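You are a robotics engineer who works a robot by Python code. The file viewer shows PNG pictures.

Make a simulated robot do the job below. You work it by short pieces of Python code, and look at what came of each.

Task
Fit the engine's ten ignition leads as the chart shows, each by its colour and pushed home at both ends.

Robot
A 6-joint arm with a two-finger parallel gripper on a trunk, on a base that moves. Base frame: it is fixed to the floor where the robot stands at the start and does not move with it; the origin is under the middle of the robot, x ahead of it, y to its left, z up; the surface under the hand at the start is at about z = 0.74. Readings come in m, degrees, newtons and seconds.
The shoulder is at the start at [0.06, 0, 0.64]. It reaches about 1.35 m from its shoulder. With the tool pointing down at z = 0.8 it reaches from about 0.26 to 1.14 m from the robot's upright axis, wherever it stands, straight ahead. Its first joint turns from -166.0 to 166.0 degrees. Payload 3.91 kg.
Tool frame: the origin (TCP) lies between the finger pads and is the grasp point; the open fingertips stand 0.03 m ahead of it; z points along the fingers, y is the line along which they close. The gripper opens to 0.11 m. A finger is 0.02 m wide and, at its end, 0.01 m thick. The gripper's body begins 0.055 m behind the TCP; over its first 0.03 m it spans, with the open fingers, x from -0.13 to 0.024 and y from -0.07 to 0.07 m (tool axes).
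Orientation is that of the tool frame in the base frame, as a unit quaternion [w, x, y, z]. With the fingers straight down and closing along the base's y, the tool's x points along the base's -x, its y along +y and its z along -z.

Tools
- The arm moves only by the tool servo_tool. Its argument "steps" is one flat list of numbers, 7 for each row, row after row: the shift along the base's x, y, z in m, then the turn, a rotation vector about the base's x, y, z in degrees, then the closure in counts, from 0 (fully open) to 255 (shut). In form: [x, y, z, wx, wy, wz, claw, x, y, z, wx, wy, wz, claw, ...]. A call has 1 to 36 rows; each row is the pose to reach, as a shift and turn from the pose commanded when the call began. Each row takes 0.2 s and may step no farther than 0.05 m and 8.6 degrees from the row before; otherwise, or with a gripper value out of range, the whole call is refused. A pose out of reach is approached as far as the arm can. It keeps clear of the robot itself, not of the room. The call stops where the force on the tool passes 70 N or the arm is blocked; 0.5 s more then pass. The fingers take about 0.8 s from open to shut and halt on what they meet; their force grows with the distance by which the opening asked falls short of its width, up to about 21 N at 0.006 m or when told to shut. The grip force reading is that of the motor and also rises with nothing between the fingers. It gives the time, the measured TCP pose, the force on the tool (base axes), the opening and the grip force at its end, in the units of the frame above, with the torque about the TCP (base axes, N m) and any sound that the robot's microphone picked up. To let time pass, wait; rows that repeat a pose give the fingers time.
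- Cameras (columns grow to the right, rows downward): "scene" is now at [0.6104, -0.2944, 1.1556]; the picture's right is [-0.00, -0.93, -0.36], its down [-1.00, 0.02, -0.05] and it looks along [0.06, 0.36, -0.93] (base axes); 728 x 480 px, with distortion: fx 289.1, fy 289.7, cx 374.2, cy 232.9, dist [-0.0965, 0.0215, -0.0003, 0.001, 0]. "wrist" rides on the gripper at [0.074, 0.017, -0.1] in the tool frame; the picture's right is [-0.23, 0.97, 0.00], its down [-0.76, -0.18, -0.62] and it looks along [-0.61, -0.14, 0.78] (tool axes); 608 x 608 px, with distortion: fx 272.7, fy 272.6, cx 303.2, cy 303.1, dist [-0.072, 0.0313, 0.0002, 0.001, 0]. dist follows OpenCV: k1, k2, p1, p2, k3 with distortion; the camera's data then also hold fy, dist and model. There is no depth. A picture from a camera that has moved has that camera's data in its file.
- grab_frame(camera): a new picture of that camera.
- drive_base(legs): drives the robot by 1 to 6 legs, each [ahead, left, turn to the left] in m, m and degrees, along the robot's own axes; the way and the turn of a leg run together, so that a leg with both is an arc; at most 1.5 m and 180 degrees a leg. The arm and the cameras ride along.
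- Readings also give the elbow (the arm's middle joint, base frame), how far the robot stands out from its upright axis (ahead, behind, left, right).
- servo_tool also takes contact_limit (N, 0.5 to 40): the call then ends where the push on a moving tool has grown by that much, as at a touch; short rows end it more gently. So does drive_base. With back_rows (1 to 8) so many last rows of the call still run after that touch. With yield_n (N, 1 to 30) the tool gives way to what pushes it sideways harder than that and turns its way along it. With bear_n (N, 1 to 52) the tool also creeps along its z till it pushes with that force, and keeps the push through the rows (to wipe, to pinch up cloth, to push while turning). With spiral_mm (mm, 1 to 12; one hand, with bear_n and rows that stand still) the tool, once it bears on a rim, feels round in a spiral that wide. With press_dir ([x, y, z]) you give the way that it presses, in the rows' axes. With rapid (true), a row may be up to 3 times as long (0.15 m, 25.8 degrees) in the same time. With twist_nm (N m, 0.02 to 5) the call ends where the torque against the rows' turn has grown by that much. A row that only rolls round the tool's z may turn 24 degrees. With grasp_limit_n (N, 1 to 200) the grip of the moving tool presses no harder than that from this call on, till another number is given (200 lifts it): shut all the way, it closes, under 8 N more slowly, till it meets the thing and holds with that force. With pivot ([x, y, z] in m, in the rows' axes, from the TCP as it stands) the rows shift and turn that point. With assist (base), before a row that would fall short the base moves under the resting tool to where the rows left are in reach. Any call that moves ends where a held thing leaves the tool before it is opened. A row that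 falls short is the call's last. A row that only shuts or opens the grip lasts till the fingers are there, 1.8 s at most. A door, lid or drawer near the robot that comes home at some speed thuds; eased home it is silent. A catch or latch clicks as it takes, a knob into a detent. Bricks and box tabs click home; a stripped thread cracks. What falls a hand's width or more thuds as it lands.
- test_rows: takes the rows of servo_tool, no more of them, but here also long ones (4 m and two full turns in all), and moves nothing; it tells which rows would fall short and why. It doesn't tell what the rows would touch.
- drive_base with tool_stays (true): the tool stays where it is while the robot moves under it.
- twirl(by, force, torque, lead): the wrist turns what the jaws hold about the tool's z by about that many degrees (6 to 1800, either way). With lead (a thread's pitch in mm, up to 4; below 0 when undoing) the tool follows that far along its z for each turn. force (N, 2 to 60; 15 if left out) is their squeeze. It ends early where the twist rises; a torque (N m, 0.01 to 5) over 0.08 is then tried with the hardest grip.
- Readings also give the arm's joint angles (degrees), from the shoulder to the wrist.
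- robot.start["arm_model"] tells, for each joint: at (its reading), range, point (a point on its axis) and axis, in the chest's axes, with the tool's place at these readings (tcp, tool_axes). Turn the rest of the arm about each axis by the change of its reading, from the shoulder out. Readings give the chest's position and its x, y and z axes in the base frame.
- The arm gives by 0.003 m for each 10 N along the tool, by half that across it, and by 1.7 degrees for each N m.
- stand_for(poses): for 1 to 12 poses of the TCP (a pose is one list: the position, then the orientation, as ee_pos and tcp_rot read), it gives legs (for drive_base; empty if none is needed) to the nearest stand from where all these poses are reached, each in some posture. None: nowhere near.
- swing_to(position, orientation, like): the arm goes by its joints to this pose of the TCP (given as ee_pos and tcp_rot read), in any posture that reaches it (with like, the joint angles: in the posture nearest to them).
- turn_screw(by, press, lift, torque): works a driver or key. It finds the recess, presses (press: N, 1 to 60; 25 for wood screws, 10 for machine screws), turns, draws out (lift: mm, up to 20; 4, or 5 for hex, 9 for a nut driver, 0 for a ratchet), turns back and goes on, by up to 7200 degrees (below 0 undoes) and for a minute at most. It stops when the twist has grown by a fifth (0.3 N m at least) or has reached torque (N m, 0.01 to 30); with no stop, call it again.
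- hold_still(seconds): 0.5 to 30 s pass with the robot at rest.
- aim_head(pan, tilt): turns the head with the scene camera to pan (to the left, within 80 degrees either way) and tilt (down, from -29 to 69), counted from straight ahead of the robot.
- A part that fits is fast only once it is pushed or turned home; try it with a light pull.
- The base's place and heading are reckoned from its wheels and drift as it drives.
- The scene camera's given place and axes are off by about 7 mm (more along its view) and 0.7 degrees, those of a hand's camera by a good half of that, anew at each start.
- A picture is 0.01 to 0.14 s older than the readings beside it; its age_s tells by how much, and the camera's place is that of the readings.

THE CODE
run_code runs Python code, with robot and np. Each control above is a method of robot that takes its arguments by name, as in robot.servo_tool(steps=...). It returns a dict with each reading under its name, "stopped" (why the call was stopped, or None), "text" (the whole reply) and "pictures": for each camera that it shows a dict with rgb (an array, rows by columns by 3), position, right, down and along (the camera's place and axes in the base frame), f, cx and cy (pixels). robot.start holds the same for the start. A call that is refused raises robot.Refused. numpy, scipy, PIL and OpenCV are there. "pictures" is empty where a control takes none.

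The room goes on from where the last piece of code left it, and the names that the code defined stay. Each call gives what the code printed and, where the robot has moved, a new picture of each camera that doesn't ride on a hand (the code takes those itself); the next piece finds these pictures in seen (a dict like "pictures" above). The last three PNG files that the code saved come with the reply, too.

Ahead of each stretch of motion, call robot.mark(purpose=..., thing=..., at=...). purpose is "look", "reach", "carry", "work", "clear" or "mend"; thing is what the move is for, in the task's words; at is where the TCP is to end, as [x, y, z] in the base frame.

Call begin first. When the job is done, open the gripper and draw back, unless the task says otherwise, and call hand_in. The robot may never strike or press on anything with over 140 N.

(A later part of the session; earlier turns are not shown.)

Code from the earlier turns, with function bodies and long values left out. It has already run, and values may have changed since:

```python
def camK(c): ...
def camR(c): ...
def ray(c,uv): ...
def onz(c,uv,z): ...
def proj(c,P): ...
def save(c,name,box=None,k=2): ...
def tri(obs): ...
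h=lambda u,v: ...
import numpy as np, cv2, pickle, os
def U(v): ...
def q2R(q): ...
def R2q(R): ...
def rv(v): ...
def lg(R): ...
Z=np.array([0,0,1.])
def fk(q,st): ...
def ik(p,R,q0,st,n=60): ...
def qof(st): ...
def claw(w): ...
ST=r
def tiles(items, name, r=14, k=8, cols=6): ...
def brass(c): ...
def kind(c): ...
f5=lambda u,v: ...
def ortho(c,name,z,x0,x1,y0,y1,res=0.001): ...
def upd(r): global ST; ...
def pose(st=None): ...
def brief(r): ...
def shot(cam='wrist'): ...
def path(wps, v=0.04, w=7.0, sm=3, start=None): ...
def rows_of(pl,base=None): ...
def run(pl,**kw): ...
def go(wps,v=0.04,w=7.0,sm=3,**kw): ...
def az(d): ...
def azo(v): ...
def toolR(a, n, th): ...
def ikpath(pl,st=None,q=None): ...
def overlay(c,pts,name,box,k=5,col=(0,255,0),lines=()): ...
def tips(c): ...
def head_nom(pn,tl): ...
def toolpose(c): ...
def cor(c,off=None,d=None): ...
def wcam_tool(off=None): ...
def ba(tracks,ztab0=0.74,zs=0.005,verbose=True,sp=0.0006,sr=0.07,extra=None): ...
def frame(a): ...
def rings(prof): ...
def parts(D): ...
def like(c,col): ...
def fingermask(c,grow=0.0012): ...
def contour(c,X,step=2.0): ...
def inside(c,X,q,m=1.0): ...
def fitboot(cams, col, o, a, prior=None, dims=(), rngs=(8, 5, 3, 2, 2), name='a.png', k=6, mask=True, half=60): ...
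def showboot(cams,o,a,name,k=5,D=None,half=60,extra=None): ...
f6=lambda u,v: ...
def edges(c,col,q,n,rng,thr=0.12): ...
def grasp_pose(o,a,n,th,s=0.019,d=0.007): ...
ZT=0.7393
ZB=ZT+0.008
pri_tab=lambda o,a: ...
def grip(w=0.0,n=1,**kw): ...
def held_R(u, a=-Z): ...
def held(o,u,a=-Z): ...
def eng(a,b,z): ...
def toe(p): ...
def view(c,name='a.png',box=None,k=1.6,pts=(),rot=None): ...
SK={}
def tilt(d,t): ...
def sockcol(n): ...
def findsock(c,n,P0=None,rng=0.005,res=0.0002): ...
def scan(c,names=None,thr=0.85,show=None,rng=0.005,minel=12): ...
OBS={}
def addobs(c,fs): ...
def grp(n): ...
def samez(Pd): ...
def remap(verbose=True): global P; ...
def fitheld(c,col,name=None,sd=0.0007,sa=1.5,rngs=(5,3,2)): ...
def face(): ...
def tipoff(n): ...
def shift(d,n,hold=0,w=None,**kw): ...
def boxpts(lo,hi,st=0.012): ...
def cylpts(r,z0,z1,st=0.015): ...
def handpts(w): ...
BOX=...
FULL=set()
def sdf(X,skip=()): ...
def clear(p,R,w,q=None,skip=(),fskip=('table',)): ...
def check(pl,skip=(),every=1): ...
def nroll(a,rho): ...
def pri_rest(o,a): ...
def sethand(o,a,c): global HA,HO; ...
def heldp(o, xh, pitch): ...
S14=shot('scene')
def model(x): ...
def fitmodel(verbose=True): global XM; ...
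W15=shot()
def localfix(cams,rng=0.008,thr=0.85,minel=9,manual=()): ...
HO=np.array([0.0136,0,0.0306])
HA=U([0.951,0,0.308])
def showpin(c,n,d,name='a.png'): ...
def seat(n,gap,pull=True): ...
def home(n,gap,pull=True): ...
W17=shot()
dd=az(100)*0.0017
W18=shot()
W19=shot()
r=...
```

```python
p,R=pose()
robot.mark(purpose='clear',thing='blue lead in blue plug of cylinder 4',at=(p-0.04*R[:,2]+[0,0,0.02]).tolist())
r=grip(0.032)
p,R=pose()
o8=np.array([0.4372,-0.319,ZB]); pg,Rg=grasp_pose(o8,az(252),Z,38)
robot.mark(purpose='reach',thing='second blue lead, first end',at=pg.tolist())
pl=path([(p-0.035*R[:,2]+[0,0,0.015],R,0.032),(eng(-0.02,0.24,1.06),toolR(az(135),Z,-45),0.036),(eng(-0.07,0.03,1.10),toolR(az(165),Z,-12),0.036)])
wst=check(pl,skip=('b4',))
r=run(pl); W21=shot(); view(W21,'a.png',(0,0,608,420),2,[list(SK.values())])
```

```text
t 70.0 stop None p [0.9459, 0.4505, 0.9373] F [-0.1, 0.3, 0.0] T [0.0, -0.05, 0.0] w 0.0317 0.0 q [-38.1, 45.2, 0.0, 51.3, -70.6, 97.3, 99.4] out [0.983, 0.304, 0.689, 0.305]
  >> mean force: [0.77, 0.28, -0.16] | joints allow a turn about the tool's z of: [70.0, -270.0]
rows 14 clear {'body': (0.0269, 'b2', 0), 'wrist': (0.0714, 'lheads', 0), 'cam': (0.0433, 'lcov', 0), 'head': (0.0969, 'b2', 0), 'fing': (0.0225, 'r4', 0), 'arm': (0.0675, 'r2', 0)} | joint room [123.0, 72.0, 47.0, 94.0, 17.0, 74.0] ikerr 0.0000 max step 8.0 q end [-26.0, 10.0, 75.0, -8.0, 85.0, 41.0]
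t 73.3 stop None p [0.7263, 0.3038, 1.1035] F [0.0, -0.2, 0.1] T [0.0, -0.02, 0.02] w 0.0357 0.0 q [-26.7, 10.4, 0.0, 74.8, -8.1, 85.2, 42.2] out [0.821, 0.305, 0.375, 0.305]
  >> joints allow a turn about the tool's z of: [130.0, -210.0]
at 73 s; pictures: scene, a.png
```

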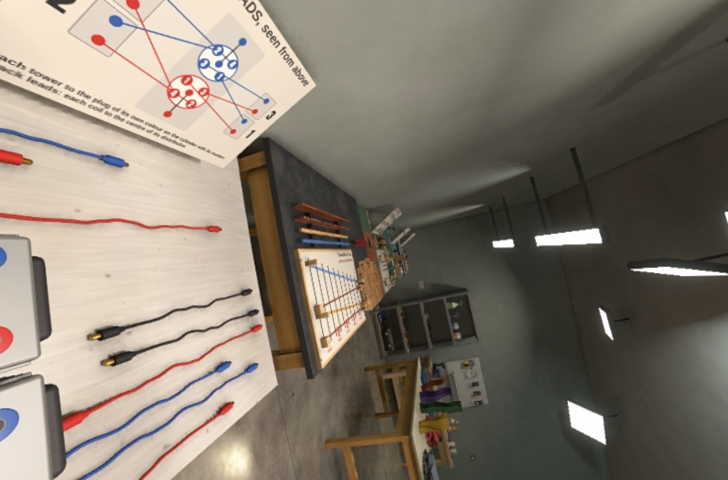

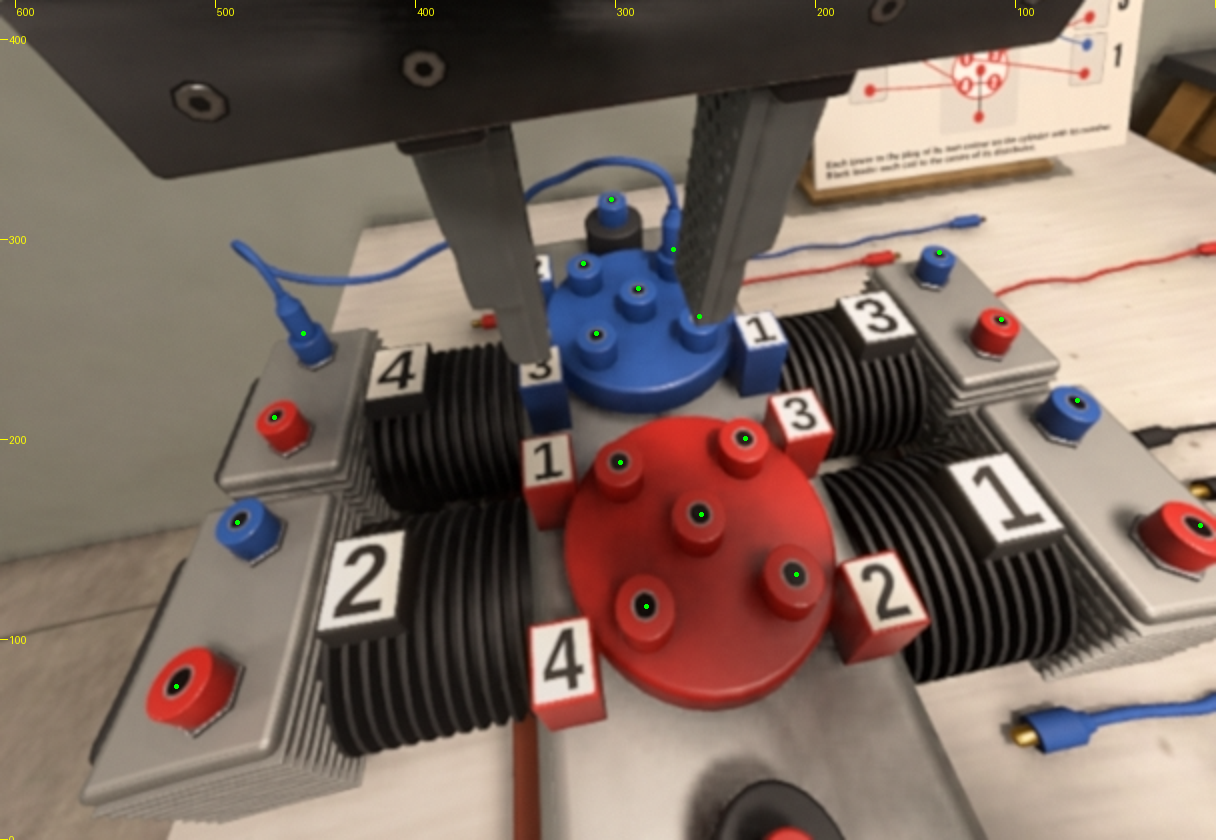

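```python
fs,_=scan(W21,[n for n in SK if n not in FULL],thr=0.9); addobs(W21,fs)
fs,_=scan(W15,['b4','r4'],thr=0.9); addobs(W15,fs)
OBS={n:[(c,uv) for c,uv in o if c is not S14] for n,o in OBS.items()}
fitmodel()
c=cor(W21)
print('L8 left',toe(onz(c,(97,52),ZB)),'L2 left',toe(onz(c,(371,258),ZB)),'table edge',toe(onz(c,(523,3),ZT)),toe(onz(c,(427,305),ZT)))
pl=path([(eng(-0.13,-0.33,1.02),toolR(az(225),Z,20),0.036),(pg+[0,0,0.06],Rg,0.036)])
wst=check(pl)
r=run(pl); W22=shot()
o,a,_=fitboot([cor(W22)],'blue',o8,az(252),prior=pri_tab,rngs=(10,6,3,2),name='a.png',half=110,k=4)
```

```text
{'B2': (0.93, [-1.0, 0.6]), 'Bc': (0.95, [-1.0, 0.6]), 'B3': (0.96, [-1.0, 0.6]), 'R1': (0.97, [0.4, 0.4]), 'R3': (0.97, [0.2, 0.4]), 'Rc': (0.97, [0.4, 0.6]), 'R4': (0.97, [0.8, 0.2]), 'R2': (0.97, [0.4, 0.6]), 'r3': (0.94, [-0.6, 1.6]), 'b1': (0.95, [-0.2, 1.8]), 'r1': (0.93, [0.0, 1.6]), 'r4': (0.95, [0.6, -0.8]), 'b2': (0.96, [0.8, -0.8]), 'r2': (0.97, [1.2, -0.6])}
{'b4': (0.93, [2.2, -1.2]), 'r4': (0.96, [2.0, -1.4])}
model [  0.7849   0.2534 -19.4609   0.068    0.0297   0.944    0.1716   0.9371   0.2221   0.9137   0.0521   0.072    0.032 ] cost 11.7
None {'B4': 0.2, 'B1': 0.2, 'R3': 0.2, 'R2': 0.1, 'b3': 0.1, 'r3': 0.1, 'b1': 0.2, 'r1': 0.2, 'cB': 0.4} [0.1 0.2 0. ]
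None {'B4': 0.4, 'b3': 0.1, 'r3': 0.1, 'b1': 0.3, 'r1': 0.2, 'cB': 0.2} [0.  0.1 0.2]
11 {'B4': 0.3, 'B1': 0.3, 'b3': 0.2, 'B2': 0.3, 'Bc': 0.1, 'cB': 0.6} [-0.2  0.5 -0.1]
13 {'B4': 0.2, 'B1': 0.1, 'B2': 0.2, 'Bc': 0.1, 'B3': 0.1} [ 0.2 -0.7  0.1]
31 {'R3': 0.2, 'R2': 0.3, 'r3': 0.1, 'b1': 0.2, 'r1': 0.1, 'B2': 0.1, 'Bc': 0.1, 'B3': 0.2, 'R1': 0.2, 'Rc': 0.3, 'R4': 0.3, 'r4': 0.1, 'b2': 0.1, 'r2': 0.2} [ 0.3 -0.3  0.8]
8 {'b3': 0.1, 'r3': 0.0, 'b1': 0.1, 'r1': 0.2} [-0.1 -0.  -0.4]
None {'r3': 0.3} [0.1 0.2 0. ]
17 {'r3': 0.2, 'b1': 0.2} [ 0.2  0.  -0.2]
24 {'r4': 0.1, 'b4': 0.2} [-0.5  0.2 -0.4]
L8 left [-0.1443 -0.1768  0.7473] L2 left [0.2455 0.156  0.7473] table edge [-0.1045  0.3142  0.7393] [0.4566 0.3211 0.7393]
rows 21 clear {'body': (0.1194, 'table', 20), 'wrist': (0.1558, 'table', 20), 'cam': (0.1959, 'table', 20), 'head': (0.0731, 'table', 20), 'fing': (0.0953, 'r1', 8), 'arm': (0.1804, 'rheads', 16)} | joint room [138.0, 75.0, 18.0, 121.0, 17.0, 99.0] ikerr 0.0000 max step 9.0 q end [22.0, -8.0, 129.0, -43.0, 64.0, -73.0]
t 78.7 stop None p [0.4477, -0.292, 0.8336] F [0.1, 1.3, -1.2] T [0.04, 0.03, 0.01] w 0.0357 0.2 q [22.1, -8.0, 0.0, 128.4, -43.1, 64.1, -73.1] out [0.592, 0.305, 0.305, 0.326]
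  >> joints allow a turn about the tool's z of: [240.0, -100.0]
fit o [ 0.4365 -0.3173  0.7473] a [-0.3191 -0.9477 -0.0021] az 251.4 el -0.1 n 103 med 0.08 sd mm [0.1 0.1 0.3] deg [0.6 0.3] {} bias [-0.2 -0.1]
at 79 s; pictures: scene, a.png
```

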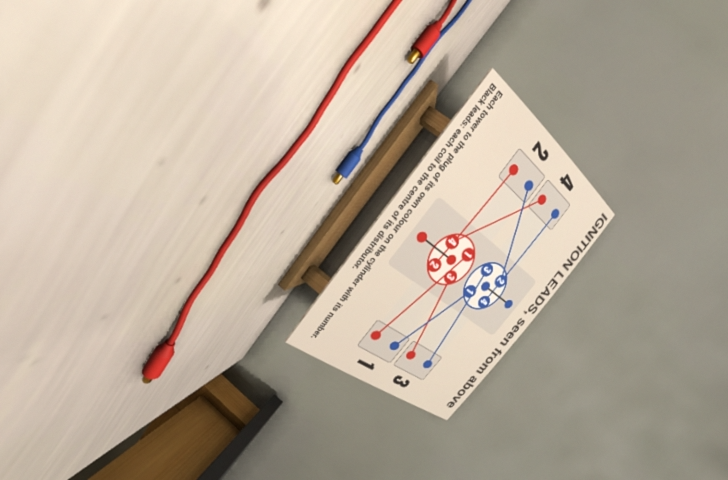

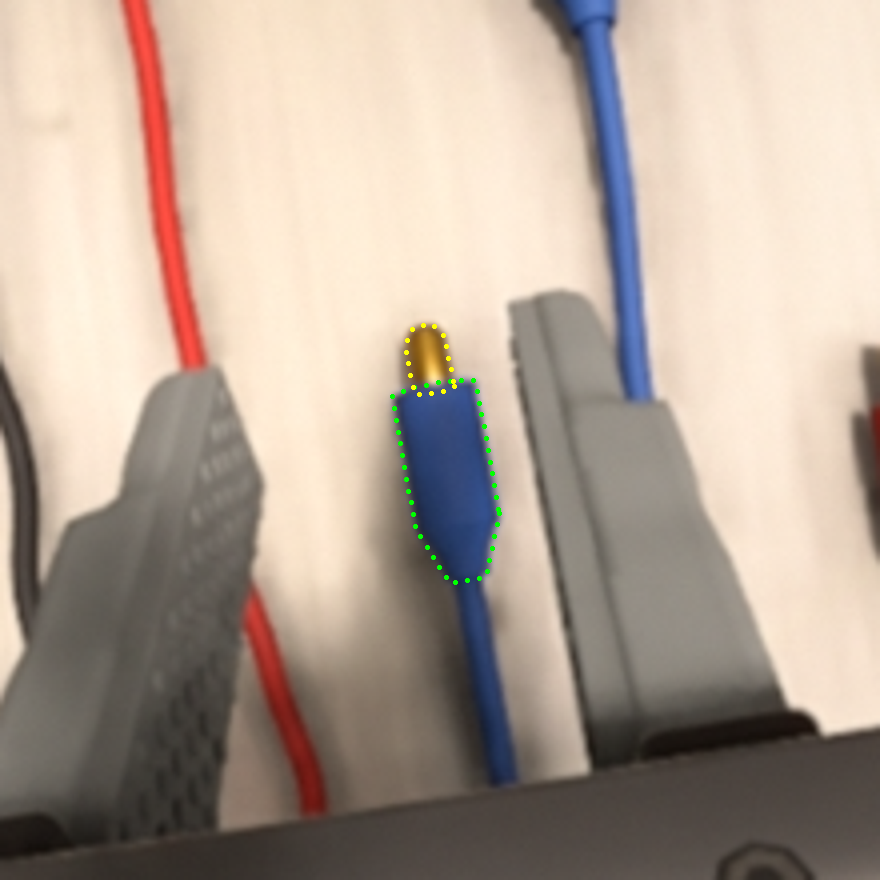

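```python
def pick_table(o,a,col,th=38,rho=0,w=0.03,s=0.019):
    global HO,HA
    pg,Rg=grasp_pose(o,a,nroll(a,rho),th,s=s,d=0.0075)
    low=(pg+handpts(w)['fing']@Rg.T)[:,2].min(); pg=pg+Z*(ZT-low)
    r=go([(pg+[0,0,0.007],Rg,w)],v=0.025,sm=2)
    r=shift([0,0,-0.010],3,contact_limit=3)
    c=shot(); p,R=toolpose(c); low=(p+handpts(w)['fing']@R.T)[:,2].min(); zb=(low-0.0002 if r['stopped'] else ZT)+0.008; print('finger low',round(low,4))
    o2,a2,_=fitboot([cor(c)],col,o,a,prior=lambda o,a:[(o[2]-zb)/0.0003,a[2]/0.01],rngs=(6,4,2),name=None)
    sethand(o2,a2,c); return c,o2,a2
def closeon(col,name='a.png',sd=0.0007,sa=1.5):
    global HO,HA
    r=grip(0.0); c=shot(); ho,ha=fitheld(c,col,name,sd=sd,sa=sa); HO=HO+HA*((ho-HO)@HA); return c
c,o,a=pick_table(o,a,'blue')
if abs((o-pose()[0])@pose()[1][:,1])<0.004: closeon('blue')
```

```text
t 80.2 stop None p [0.4441, -0.2907, 0.7737] F [-0.4, -1.3, -0.2] T [-0.01, 0.0, -0.02] w 0.0301 0.1 q [22.1, -5.1, 0.0, 132.7, -45.5, 59.0, -66.9] out [0.59, 0.305, 0.305, 0.324]
  >> joints allow a turn about the tool's z of: [240.0, -100.0]
t 81.4 stop stopped in row 3: the force on the tool changed by as much as was asked; the commanded pose now lies on the row's line, as far along as the tool got p [0.444, -0.2911, 0.769] F [0.4, -0.2, 0.6] T [0.0, 0.03, 0.03] w 0.03 0.1 q [22.1, -4.8, 0.0, 132.9, -45.8, 58.8, -66.4] out [0.59, 0.305, 0.305, 0.323]
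  >> joints allow a turn about the tool's z of: [230.0, -100.0] | stopped in row 3: the force on the tool changed by as much as was asked; the commanded pose now lies on the row's line, as far along as the tool got
finger low 0.7395
fit o [ 0.436  -0.3182  0.7473] a [-0.3099 -0.9507 -0.0056] az 251.9 el -0.3 n 147 med 0.14 sd mm [0.1 0.1 0.3] deg [0.5 0.2] {} bias [-0.2 -0.2]
before closing [ 0.009  -0.0011  0.0345] [ 0.7862 -0.0118  0.6179]
theta 38.167046449900006
t 82.0 stop None p [0.4441, -0.291, 0.769] F [0.7, 0.0, 0.4] T [-0.03, -0.02, 0.02] w 0.0146 21.1 q [22.1, -4.8, 0.0, 132.9, -45.7, 58.8, -66.4] out [0.59, 0.305, 0.305, 0.321]
  >> mean force: [0.67, -0.83, 0.94] | joints allow a turn about the tool's z of: [230.0, -100.0]
fit o [ 0.4349 -0.318   0.7471] a [-0.3112 -0.9503 -0.0113] az 251.9 el -0.6 n 63 med 0.15 sd mm [0.1 0.2 0.7] deg [1.2 0.4] {} bias [-0.1 -0.1]
in tool [0.0091 0.     0.0348] [ 0.7826 -0.0103  0.6224] shift mm (a,n,y) [ 0.3 -0.1  0. ] lean [-0.3 -0.6]
at 82 s; pictures: scene, a.png
```

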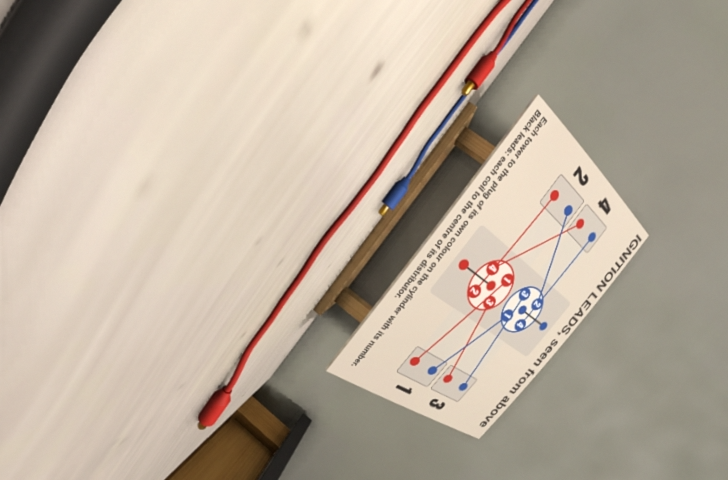

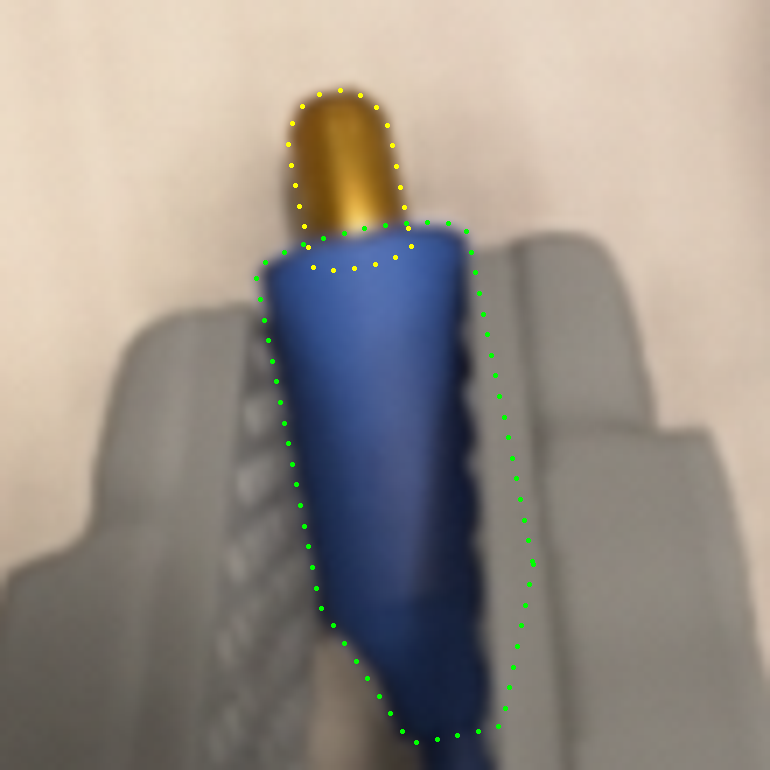

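```python
def heldr(o,xh,pitch,roll):
    # pin toward azimuth xh, tipped down by pitch; hand rolled from above toward azimuth xh-90 (roll>0) or xh+90
    t=np.radians(pitch); a=az(xh)*np.cos(t)-Z*np.sin(t); n0=az(xh)*np.sin(t)+Z*np.cos(t); rr=np.radians(roll)
    n=n0*np.cos(rr)+az(xh-90)*np.sin(rr); nt=U(-Z-HA*(-Z@HA))
    R=np.c_[a,n,np.cross(a,n)]@np.c_[HA,nt,np.cross(HA,nt)].T
    return np.array(o,float)-R@HO,R
robot.mark(purpose='carry',thing='blue lead to blue tower 2',at=held(SK['B2'],190)[0].tolist())
f0=face(); print(toe(f0))
for wps in ([(f0+[0,0.003,0.03],252,0,5),(eng(-0.125,-0.60,0.84),252,0,45),(eng(-0.11,-0.52,0.96),255,8,85),(eng(-0.12,-0.42,1.10),260,30,90),(eng(-0.17,-0.27,1.21),265,52,90)],):
    pl=path([(*heldr(*x),0) for x in wps],w=7); wst=check(pl); print(np.round(ikpath(pl)[::2,:6]))
```

```text
[-0.1327 -0.6528  0.7472]
rows 24 clear {'body': (0.0663, 'table', 0), 'wrist': (0.1055, 'table', 0), 'cam': (0.1442, 'table', 0), 'head': (0.0259, 'table', 0), 'fing': (0.2039, 'rheads', 14), 'arm': (0.147, 'table', 0)} | joint room [135.0, 56.0, 6.0, 68.0, 46.0, 106.0] ikerr 0.0001 max step 9.0 q end [-29.0, -23.0, 105.0, -54.0, 69.0, 21.0]
[[ 22.  -6. 133. -46.  58. -66.]
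 [ 21. -11. 134. -49.  53. -58.]
 [ 18. -15. 137. -57.  47. -44.]
 [ 15. -19. 140. -68.  44. -27.]
 [ 12. -22. 141. -78.  43.  -9.]
 [  7. -24. 141. -88.  45.   8.]
 [  3. -25. 141. -96.  49.  23.]
 [ -3. -27. 136. -90.  52.  25.]
 [ -8. -28. 128. -78.  54.  20.]
 [-15. -27. 120. -68.  58.  18.]
 [-22. -26. 113. -60.  64.  19.]
 [-28. -24. 106. -55.  68.  21.]]
at 82 s; pictures: none, as the robot has not moved
```

```python
t=robot.test_rows(steps=rows_of(pl)); print(t['text'][:300])
r=run(pl); W23=shot(); view(W23,'a.png',(0,0,608,608),1.5,[list(SK.values())],rot=False); print(cor(W23)['right'],cor(W23)['down'])
```

```text
every row is in reach
t 87.9 stop None p [0.5112, 0.075, 1.2326] F [0.8, 0.0, -0.2] T [0.0, 0.0, 0.0] w 0.0146 21.2 q [-29.5, -23.5, 0.0, 104.6, -54.3, 69.3, 21.7] out [0.541, 0.305, 0.305, 0.305]
  >> joints allow a turn about the tool's z of: [150.0, -190.0]
[ 0.2152  0.8645 -0.4542] [0.0186 0.4614 0.887 ]
at 89 s; pictures: scene, a.png
```

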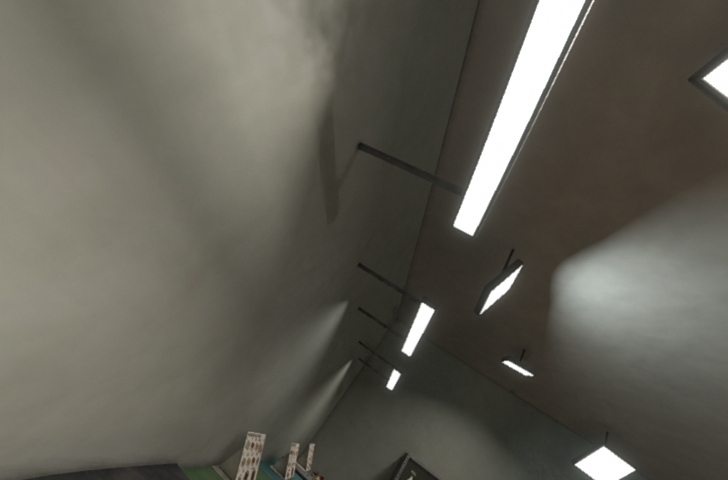

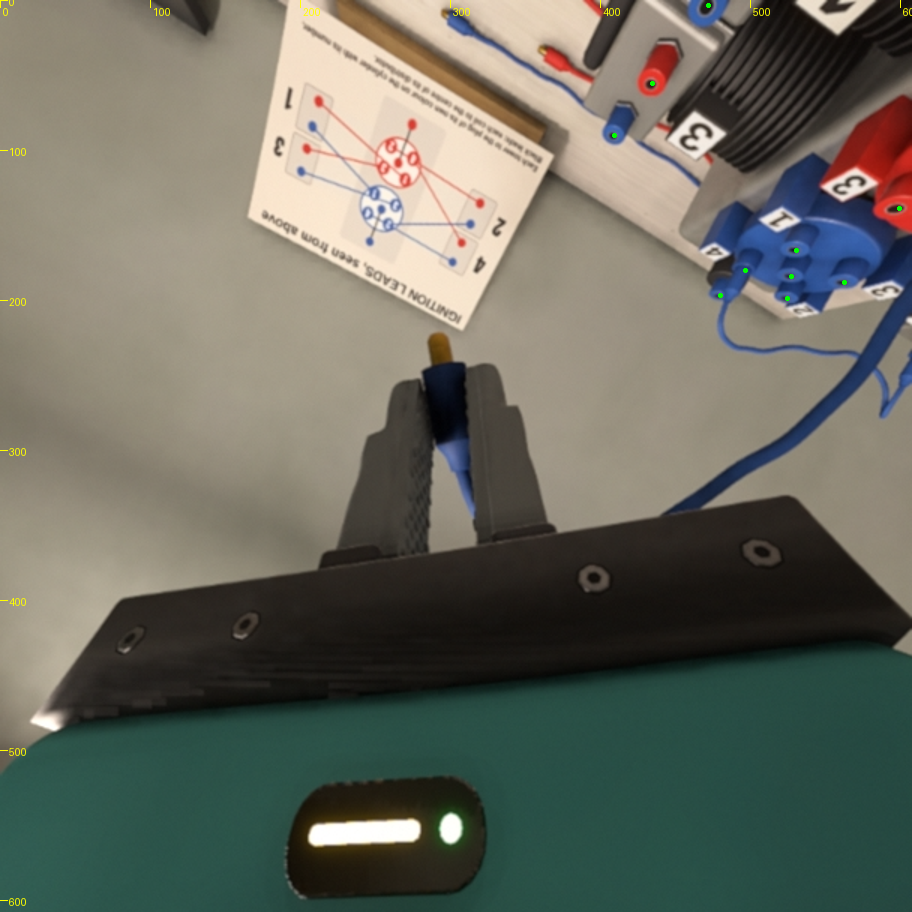

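```python
UU=188
wps=[(*heldr(eng(-0.22,-0.08,1.25),270,55,90),0),(*heldr(eng(-0.17,0.17,1.22),275,55,90),0),(*heldr(eng(-0.03,0.21,1.13),280,55,90),0),(*heldr(eng(0.045,0.125,1.04),280,65,90),0,0.025),(*held(SK['B2']+[0,0,0.045],UU),0,0.02)]
pl=path(wps,v=0.035); wst=check(pl)
r=run(pl); W24=shot(); d=localfix([W24]); ho,ha=fitheld(W24,'blue'); view(W24,'a.png',(0,0,608,420),2,[np.array(list(SK.values()))-d])
```

```text
rows 32 clear {'body': (0.0608, 'B4', 31), 'wrist': (0.1101, 'R3', 31), 'cam': (0.0527, 'R3', 31), 'head': (0.1132, 'B4', 31), 'fing': (0.0231, 'B4', 31), 'arm': (0.147, 'R3', 31)} | joint room [113.0, 61.0, 43.0, 108.0, 35.0, 139.0] ikerr 0.0000 max step 6.0 q end [-19.0, 9.0, 93.0, -19.0, 27.0, 24.0]
t 99.4 stop None p [0.8653, 0.2467, 1.0185] F [-0.3, 0.2, -0.1] T [-0.01, 0.0, -0.02] w 0.0146 20.8 q [-19.1, 8.7, 0.0, 93.6, -19.1, 27.9, 24.1] out [0.896, 0.305, 0.305, 0.305]
  >> joints allow a turn about the tool's z of: [150.0, -190.0]
{'B2': (0.95, [2.0, 1.0]), 'Bc': (0.93, [1.6, 0.8]), 'B3': (0.92, [1.6, 1.2]), 'B1': (0.9, [1.4, 0.6])}
true minus read, mm [-0.8 -1.  -0.7] sd [0.2 0.2 0.2] rot [-0.   -0.02 -0.  ] res [0.1 0.2 0.1 0.1]
fit o [0.8866 0.2498 0.9897] a [-0.0038 -0.0127 -0.9999] az 253.2 el -89.2 n 65 med 0.08 sd mm [0.7 0.1 0.2] deg [0.5 1.3] {} bias [-0.7 -0.2]
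in tool [0.0091 0.0001 0.0348] [ 0.786  -0.0141  0.6181] shift mm (a,n,y) [-0.  -0.1  0.1] lean [-0.  -0.8]
at 99 s; pictures: scene, a.png
```

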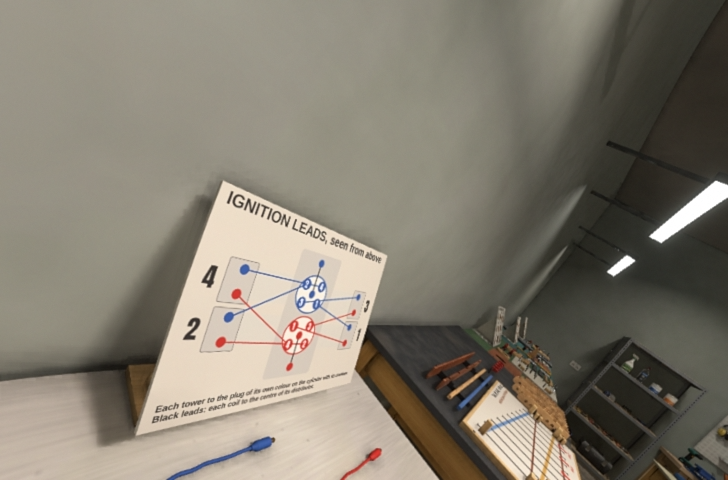

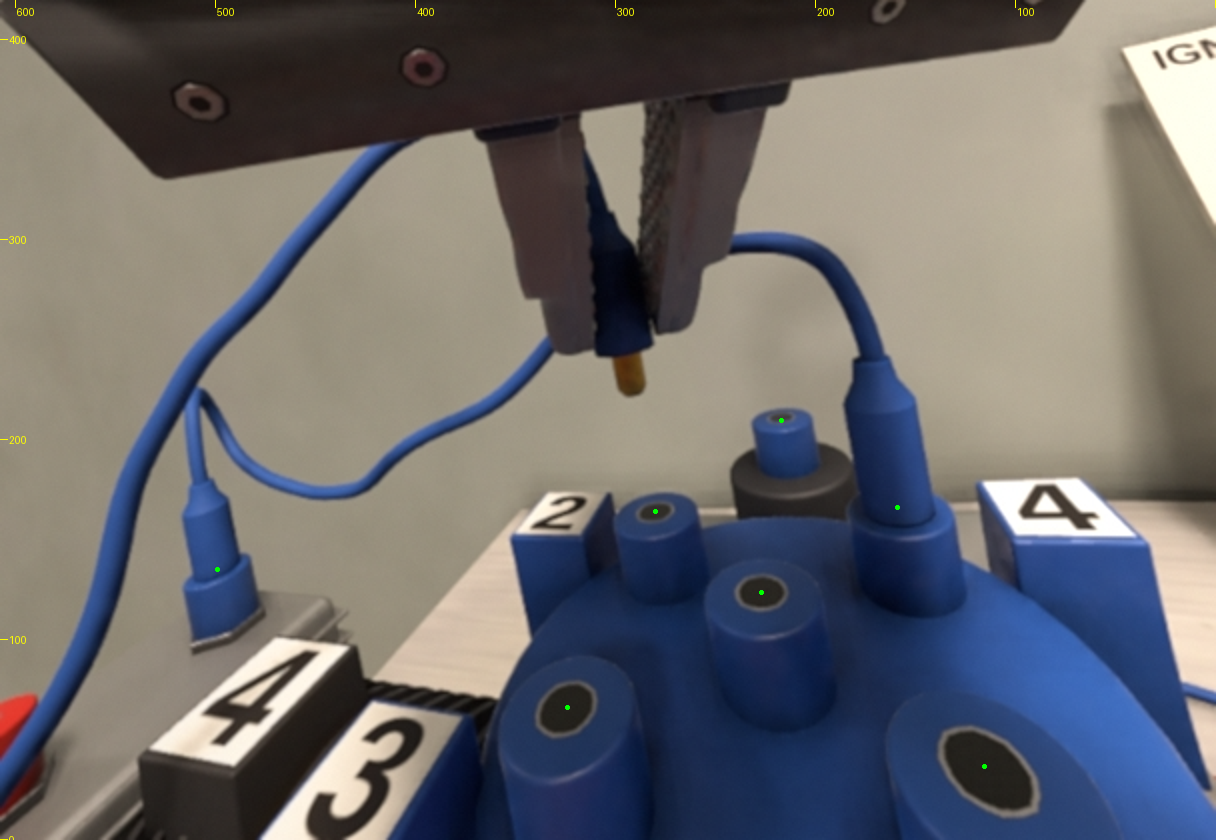

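```python
def feed(n,d,u):
    robot.mark(purpose='work',thing=THING,at=held(SK[n],u)[0].tolist())
    base=pose(); tgt=SK[n]-d
    r=go([(*held(tgt+[0,0,0.018],u),0)],v=0.015,sm=2)
    r=shift([0,0,-0.0125],3,contact_limit=7)
    gap=face()[2]-tgt[2]; print('gap mm %.1f'%(gap*1e3)); return (not r['stopped']),gap
def home(n,gap=0.0055,lat=(0,0)):
    r=shift([lat[0],lat[1],-(gap+0.0075)],5,hold=1,contact_limit=22)
    if 'snap' not in r['text']: print('NO SNAP'); return False
    fz=r['ft_force'][2]; z=r['ee_pos'][2]; r=shift([0,0,(fz+4)*0.00045],3,hold=2); print('rose mm',round((r['ee_pos'][2]-z)*1e3,1))
    FULL.add(n); return True
def closeup(name='a.png'):
    c=shot(); view(c,name,(215,170,385,320),4); return c
THING='blue lead into blue tower 2'
ok,gap=feed('B2',d,UU)
if ok: ok=home('B2')
c=closeup()
```

```text
t 100.5 stop None p [0.8667, 0.2461, 0.9908] F [-0.2, 0.1, 0.0] T [-0.01, 0.01, -0.04] w 0.0146 21.1 q [-19.1, 9.2, 0.0, 95.9, -21.5, 24.8, 26.7] out [0.899, 0.305, 0.305, 0.305]
  >> joints allow a turn about the tool's z of: [140.0, -200.0]
t 101.8 stop stopped in row 3: the force on the tool changed by as much as was asked; the commanded pose now lies on the row's line, as far along as the tool got p [0.8658, 0.2465, 0.9813] F [-3.6, 1.0, -1.6] T [0.03, 0.13, 0.01] w 0.0146 21.5 q [-19.1, 9.3, 0.0, 96.6, -21.5, 24.3, 26.9] out [0.897, 0.305, 0.305, 0.305]
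  >> joints allow a turn about the tool's z of: [140.0, -200.0] | stopped in row 3: the force on the tool changed by as much as was asked; the commanded pose now lies on the row's line, as far along as the tool got
gap mm 7.8
at 102 s; pictures: scene, a.png
```

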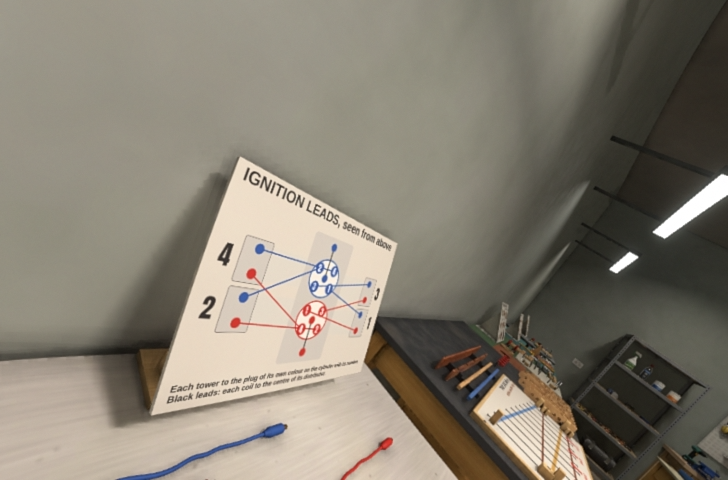

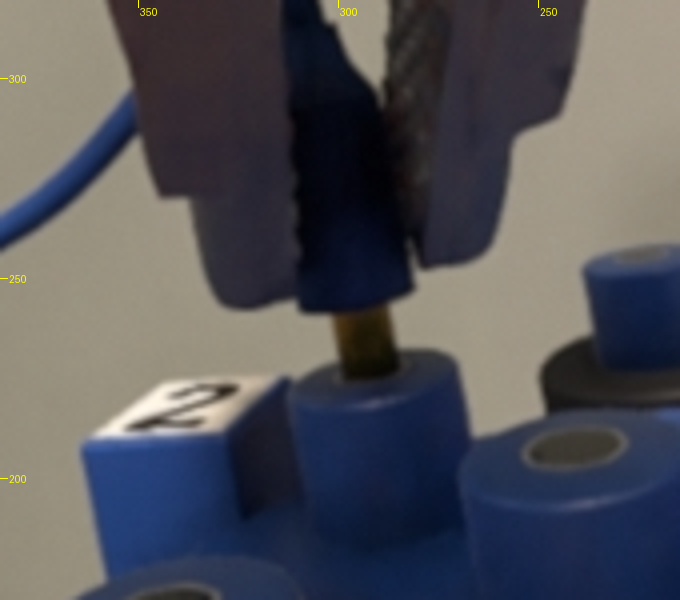

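```python
def home(n,gap=0.0055,lat=(0,0),over=0.0075):
    st=[]
    for i,f in enumerate([.2,.4,.6,.8,1,1]): st+=[lat[0],lat[1],-(gap+over)*f,0,0,0,255]
    r=upd(robot.servo_tool(steps=st,contact_limit=24)); brief(r)
    if 'snap' not in r['text']: print('NO SNAP'); return False
    fz=r['ft_force'][2]; z=r['ee_pos'][2]; r=shift([0,0,(fz+4)*0.00045],3,hold=2); print('rose mm',round((r['ee_pos'][2]-z)*1e3,1))
    FULL.add(n); return True
ok=home('B2',0.008,(-0.001,0.0002))
c=closeup()
```

```text
t 103.2 stop None p [0.8646, 0.2455, 0.9717] F [1.2, 2.3, 12.0] T [0.08, -0.24, 0.0] w 0.0146 20.9 q [-19.1, 9.3, 0.0, 97.9, -23.6, 22.2, 29.0] out [0.897, 0.305, 0.305, 0.305]
  >> joints allow a turn about the tool's z of: [140.0, -200.0] | heard: snap
t 104.3 stop None p [0.8658, 0.2461, 0.9718] F [-4.5, -0.2, -4.3] T [-0.03, 0.2, 0.02] w 0.0146 21.2 q [-19.1, 9.5, 0.0, 97.3, -22.4, 23.5, 27.8] out [0.897, 0.305, 0.305, 0.305]
  >> mean force: [-4.24, -0.36, -3.01] | joints allow a turn about the tool's z of: [140.0, -200.0]
rose mm 0.1
at 104 s; pictures: scene, a.png
```

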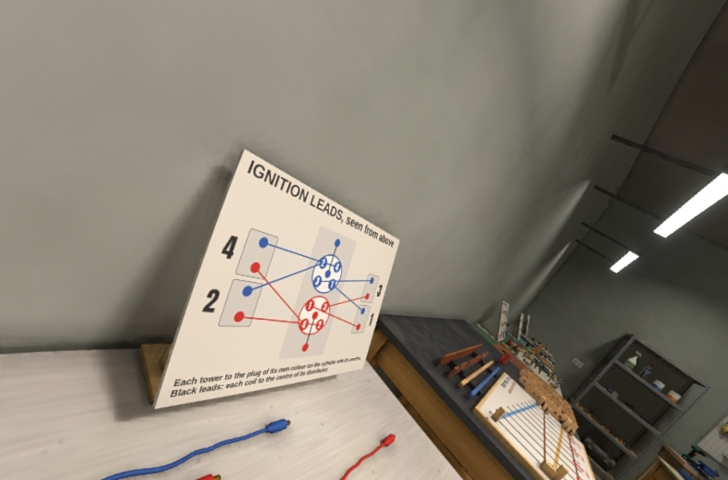

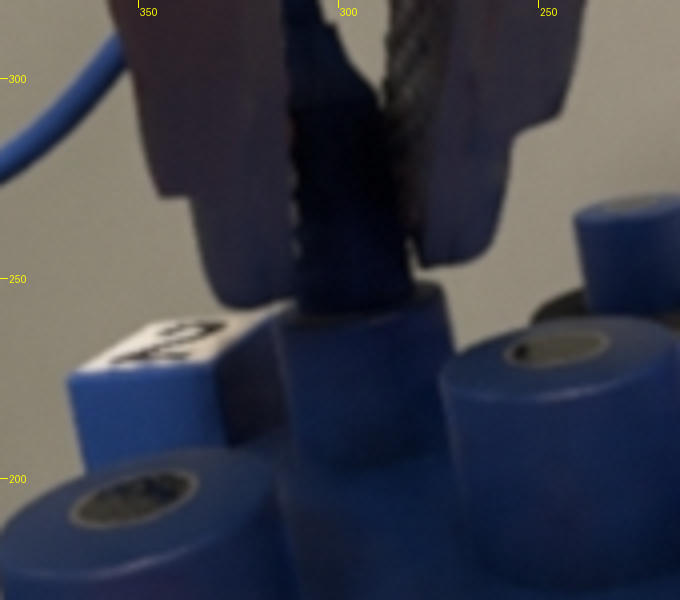

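```python
def release(thing,w=0.03):
    p,R=pose(); robot.mark(purpose='clear',thing=thing,at=(p-0.04*R[:,2]+[0,0,0.02]).tolist())
    grip(w); p,R=pose(); return (p-0.04*R[:,2]+[0,0,0.02],R,w)
w0=release('blue lead in blue tower 2')
robot.mark(purpose='reach',thing='blue lead, second end',at=eng(-0.04,0.32,0.87).tolist())
pl=path([w0,(eng(-0.04,0.10,1.08),toolR(az(160),Z,-35),0.034),(eng(-0.09,0.33,0.99),toolR(az(130),Z,-22),0.036)])
wst=check(pl,skip=('B2',))
r=run(pl); W25=shot(); view(W25,'a.png',(0,0,608,420),2,[list(SK.values())])
```

```text
t 105.8 stop None p [0.8662, 0.2466, 0.9722] F [-0.5, 0.1, 0.3] T [-0.02, -0.01, -0.02] w 0.0303 0.1 q [-19.2, 9.5, 0.0, 97.2, -22.4, 23.9, 27.8] out [0.899, 0.305, 0.305, 0.305]
  >> mean force: [-0.42, -0.23, -0.31] | joints allow a turn about the tool's z of: [140.0, -200.0]
rows 15 clear {'body': (0.0436, 'B4', 0), 'wrist': (0.0758, 'R3', 0), 'cam': (0.0184, 'R3', 0), 'head': (0.0809, 'B4', 0), 'fing': (0.0088, 'B4', 0), 'arm': (0.1136, 'R2', 0)} | joint room [121.0, 78.0, 40.0, 134.0, 17.0, 82.0] ikerr 0.0000 max step 9.0 q end [-43.0, 40.0, 42.0, -22.0, 98.0, 90.0]
t 109.5 stop None p [0.8107, 0.5923, 0.9924] F [0.3, 0.0, 0.1] T [-0.01, 0.03, 0.0] w 0.0355 0.0 q [-43.0, 39.5, 0.0, 42.7, -22.8, 97.8, 89.9] out [0.854, 0.305, 0.718, 0.305]
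  >> joints allow a turn about the tool's z of: [80.0, -260.0]
at 110 s; pictures: scene, a.png
```

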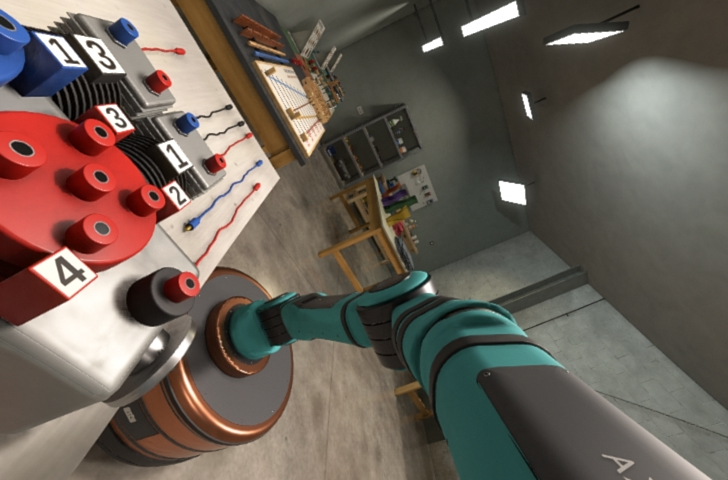

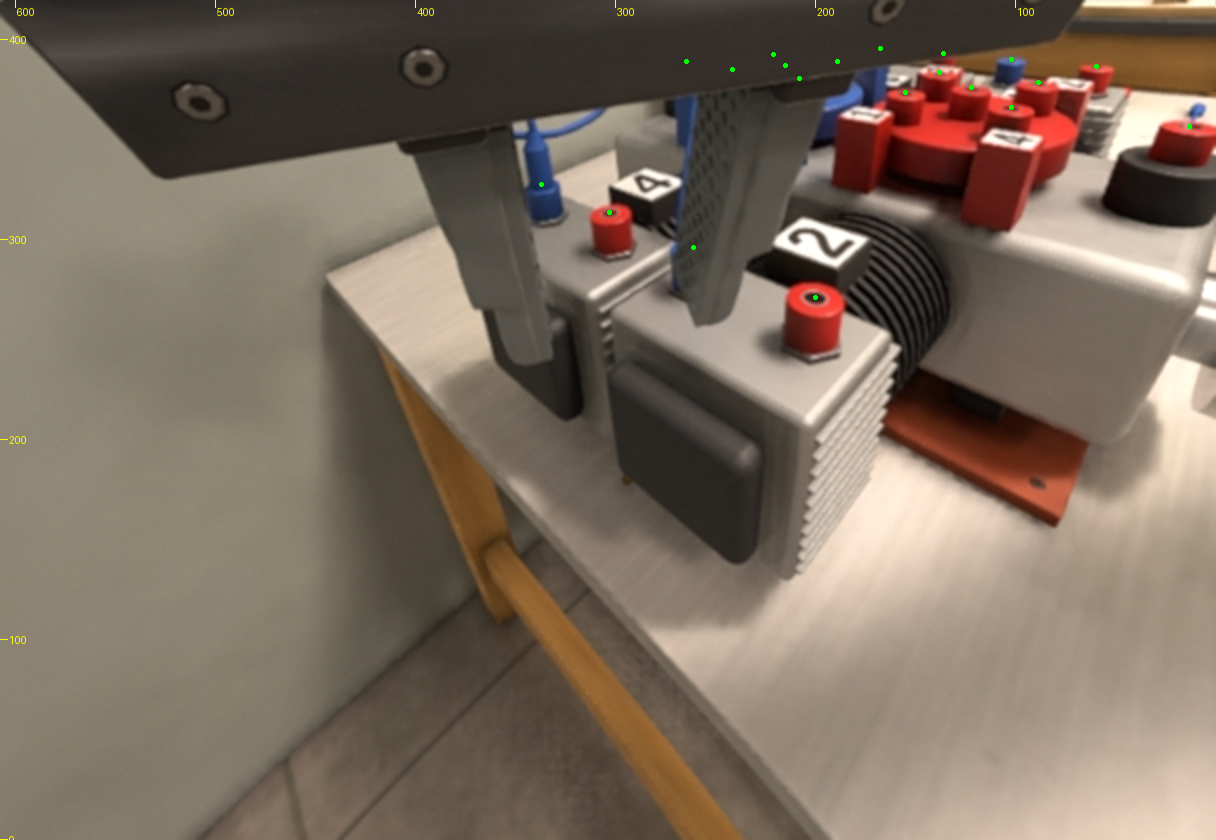

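```python
view(W25,'a.png',(230,150,380,385),4.5)
c=cor(W25)
for z in (0.745,0.76,0.775,0.79): print(toe(onz(c,(295,179),z)))
for nm,uv,z in [('h2 far outer',(300,267),0.89),('h4 near outer',(313,270),0.89),('h2 near outer',(203,210),0.89),('h2 near inner',(163,251),0.89)]: print(nm,toe(onz(c,uv,z)))
view(W21,'b.png',(380,120,520,260),6)
```

```text
[0.0077 0.2637 0.745 ]
[-0.001   0.2702  0.76  ]
[-0.0097  0.2767  0.775 ]
[-0.0184  0.2832  0.79  ]
h2 far outer [-0.0012  0.2621  0.89  ]
h4 near outer [0.0126 0.2674 0.89  ]
h2 near outer [-0.1071  0.2626  0.89  ]
h2 near inner [-0.109   0.2012  0.89  ]
at 110 s; pictures: a.png, b.png
```

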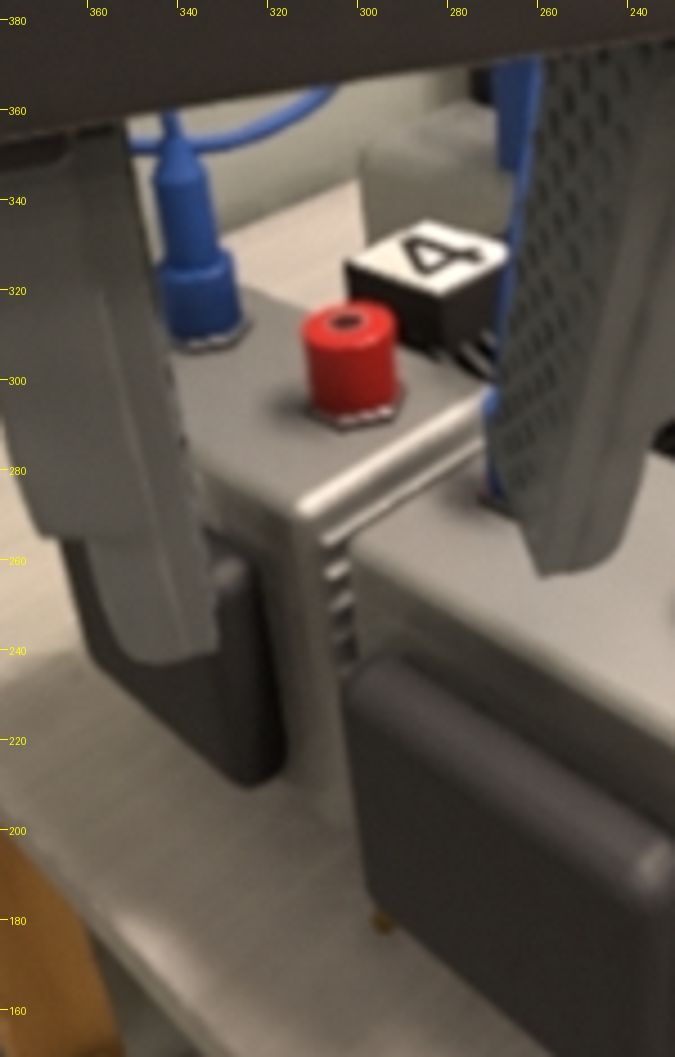

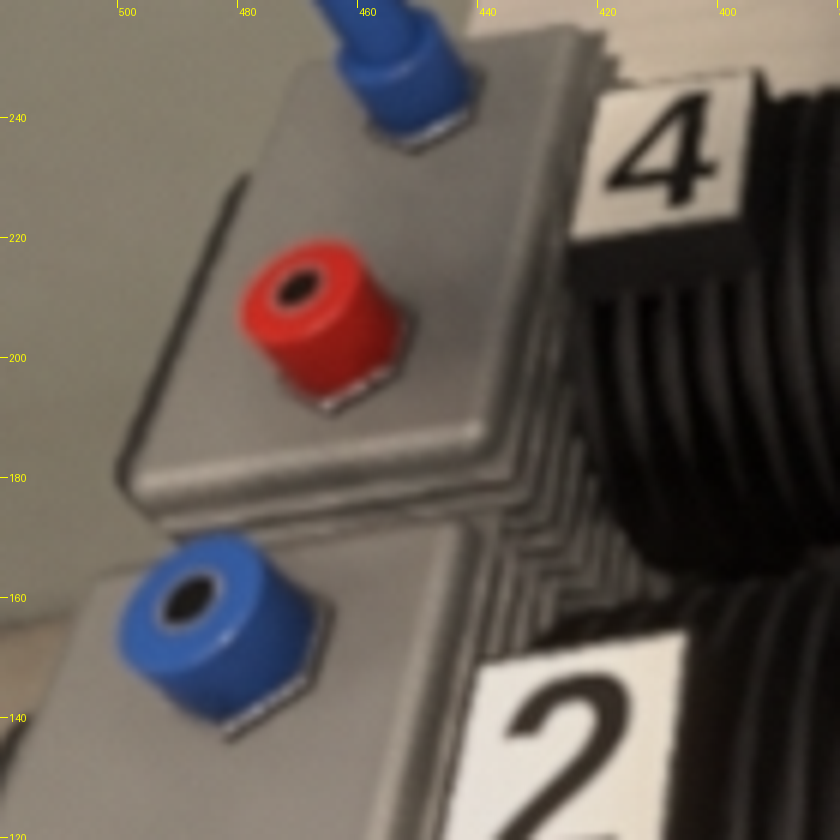

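```python
BOX['lheads']=([-.11,0,.776],[.125,.267,.892]); BOX['table']=([-.27,-.89,.6],[.46,.318,.7393])
for z in (0.77,0.80):
  for u in (90,100,110,120):
    for th in (35,45,52):
        pg,Rg=grasp_pose(eng(0.065,0.293,z),-Z,az(u),th,s=0.019,d=0.006); q,e=ik(pg,Rg,[-40,45,45,-40,95,90],ST)
        cl=clear(pg,Rg,0.028,q,fskip=()); k=min(cl,key=lambda k:cl[k][0])
        print(z,u,th,np.round(q),round(e,4),k,cl[k],cl['body'],cl['head'])
c=cor(W25); print('table edge',toe(onz(c,(192,0),ZT)),toe(onz(c,(445,281),ZT)))
S25=shot('scene'); c=cor(S25); print('front edge',toe(onz(c,(278,178),ZT)),toe(onz(c,(200,283),ZT)),toe(onz(c,(55,478),ZT)))
```

```text
0.77 90 35 [-38.  66.  21. -49. 123. 113.] 0.0135 arm (-0.0363, 'lheads') (0.0393, 'lcov') (0.0408, 'lheads')
0.77 90 45 [-37.  76.  -4. -45. 128. 105.] 0.0056 arm (-0.0539, 'lheads') (0.0286, 'lcov') (0.0286, 'lheads')
0.77 90 52 [-36.  66.  15. -34. 119. 115.] 0.0 arm (-0.0505, 'pulley') (0.0202, 'lcov') (0.0212, 'lheads')
0.77 100 35 [-39.  62.  28. -51. 113. 108.] 0.0 arm (-0.0143, 'lheads') (0.0241, 'lcov') (0.028, 'lheads')
0.77 100 45 [-38.  59.  30. -41. 110. 110.] 0.0 arm (0.0017, 'r2') (0.0143, 'lcov') (0.0181, 'lheads')
0.77 100 52 [-37.  57.  32. -35. 106. 112.] 0.0 fing (0.0011, 'lcov') (0.0066, 'lcov') (0.0123, 'lheads')
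0.77 110 35 [-40.  55.  42. -52. 102. 108.] 0.0 fing (-0.0008, 'lcov') (0.0086, 'lcov') (0.0132, 'lcov')
0.77 110 45 [-39.  54.  41. -43.  99. 107.] 0.0 fing (-0.0026, 'lcov') (-0.0001, 'lcov') (0.0069, 'lheads')
0.77 110 52 [-37.  52.  42. -36.  97. 106.] 0.0 fing (-0.0041, 'lcov') (-0.0034, 'lcov') (0.0027, 'lheads')
0.77 120 35 [-40.  50.  51. -54.  91. 106.] 0.0 body (-0.0069, 'lcov') (-0.0069, 'lcov') (0.0027, 'lheads')
0.77 120 45 [-39.  49.  50. -44.  90. 103.] 0.0 body (-0.009, 'lcov') (-0.009, 'lcov') (-0.0034, 'lheads')
0.77 120 52 [-38.  48.  49. -37.  89. 101.] 0.0 body (-0.0108, 'lcov') (-0.0108, 'lcov') (0.0015, 'lheads')
0.8 90 35 [-38.  66.  18. -50. 125. 110.] 0.0232 arm (-0.0353, 'pulley') (0.0409, 'lcov') (0.0574, 'lheads')
0.8 90 45 [-37.  64.  18. -40. 121. 113.] 0.0166 arm (-0.0327, 'pulley') (0.0355, 'lcov') (0.0491, 'lheads')
0.8 90 52 [-36.  74.  -5. -38. 128. 107.] 0.0082 arm (-0.055, 'pulley') (0.0334, 'lcov') (0.0444, 'lheads')
0.8 100 35 [-39.  63.  23. -53. 116. 104.] 0.0 arm (-0.0159, 'pulley') (0.0266, 'lcov') (0.0436, 'lheads')
0.8 100 45 [-38.  61.  25. -43. 113. 107.] 0.0 fing (-0.0064, 'lcov') (0.025, 'lcov') (0.0377, 'lheads')
0.8 100 52 [-37.  58.  27. -36. 110. 109.] 0.0001 fing (-0.0064, 'lcov') (0.0217, 'lheads') (0.0356, 'lheads')
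0.8 110 35 [-40.  55.  39. -52. 104. 105.] 0.0 fing (-0.0094, 'lcov') (0.0139, 'lcov') (0.0288, 'lheads')
0.8 110 45 [-39.  54.  38. -43. 102. 105.] 0.0 fing (-0.0094, 'lcov') (0.0135, 'lcov') (0.0284, 'lheads')
0.8 110 52 [-37.  53.  38. -36. 100. 104.] 0.0001 fing (-0.0094, 'lcov') (0.0085, 'lheads') (0.0316, 'lheads')
0.8 120 35 [-40.  50.  49. -54.  93. 103.] 0.0 fing (-0.0118, 'lcov') (0.0014, 'lcov') (0.0169, 'lheads')
0.8 120 45 [-39.  49.  47. -44.  92. 101.] 0.0 fing (-0.0118, 'lcov') (0.0008, 'lheads') (0.0259, 'lheads')
0.8 120 52 [-38.  48.  46. -37.  91.  99.] 0.0 fing (-0.0118, 'lcov') (0.0011, 'lheads') (0.0234, 'b2')
table edge [-0.1622  0.3145  0.7393] [0.4502 0.3206 0.7393]
front edge [-0.2562 -0.8289  0.7393] [-0.2629 -0.2167  0.7393] [-0.2629  0.0808  0.7393]
at 110 s; pictures: none, as the robot has not moved
```

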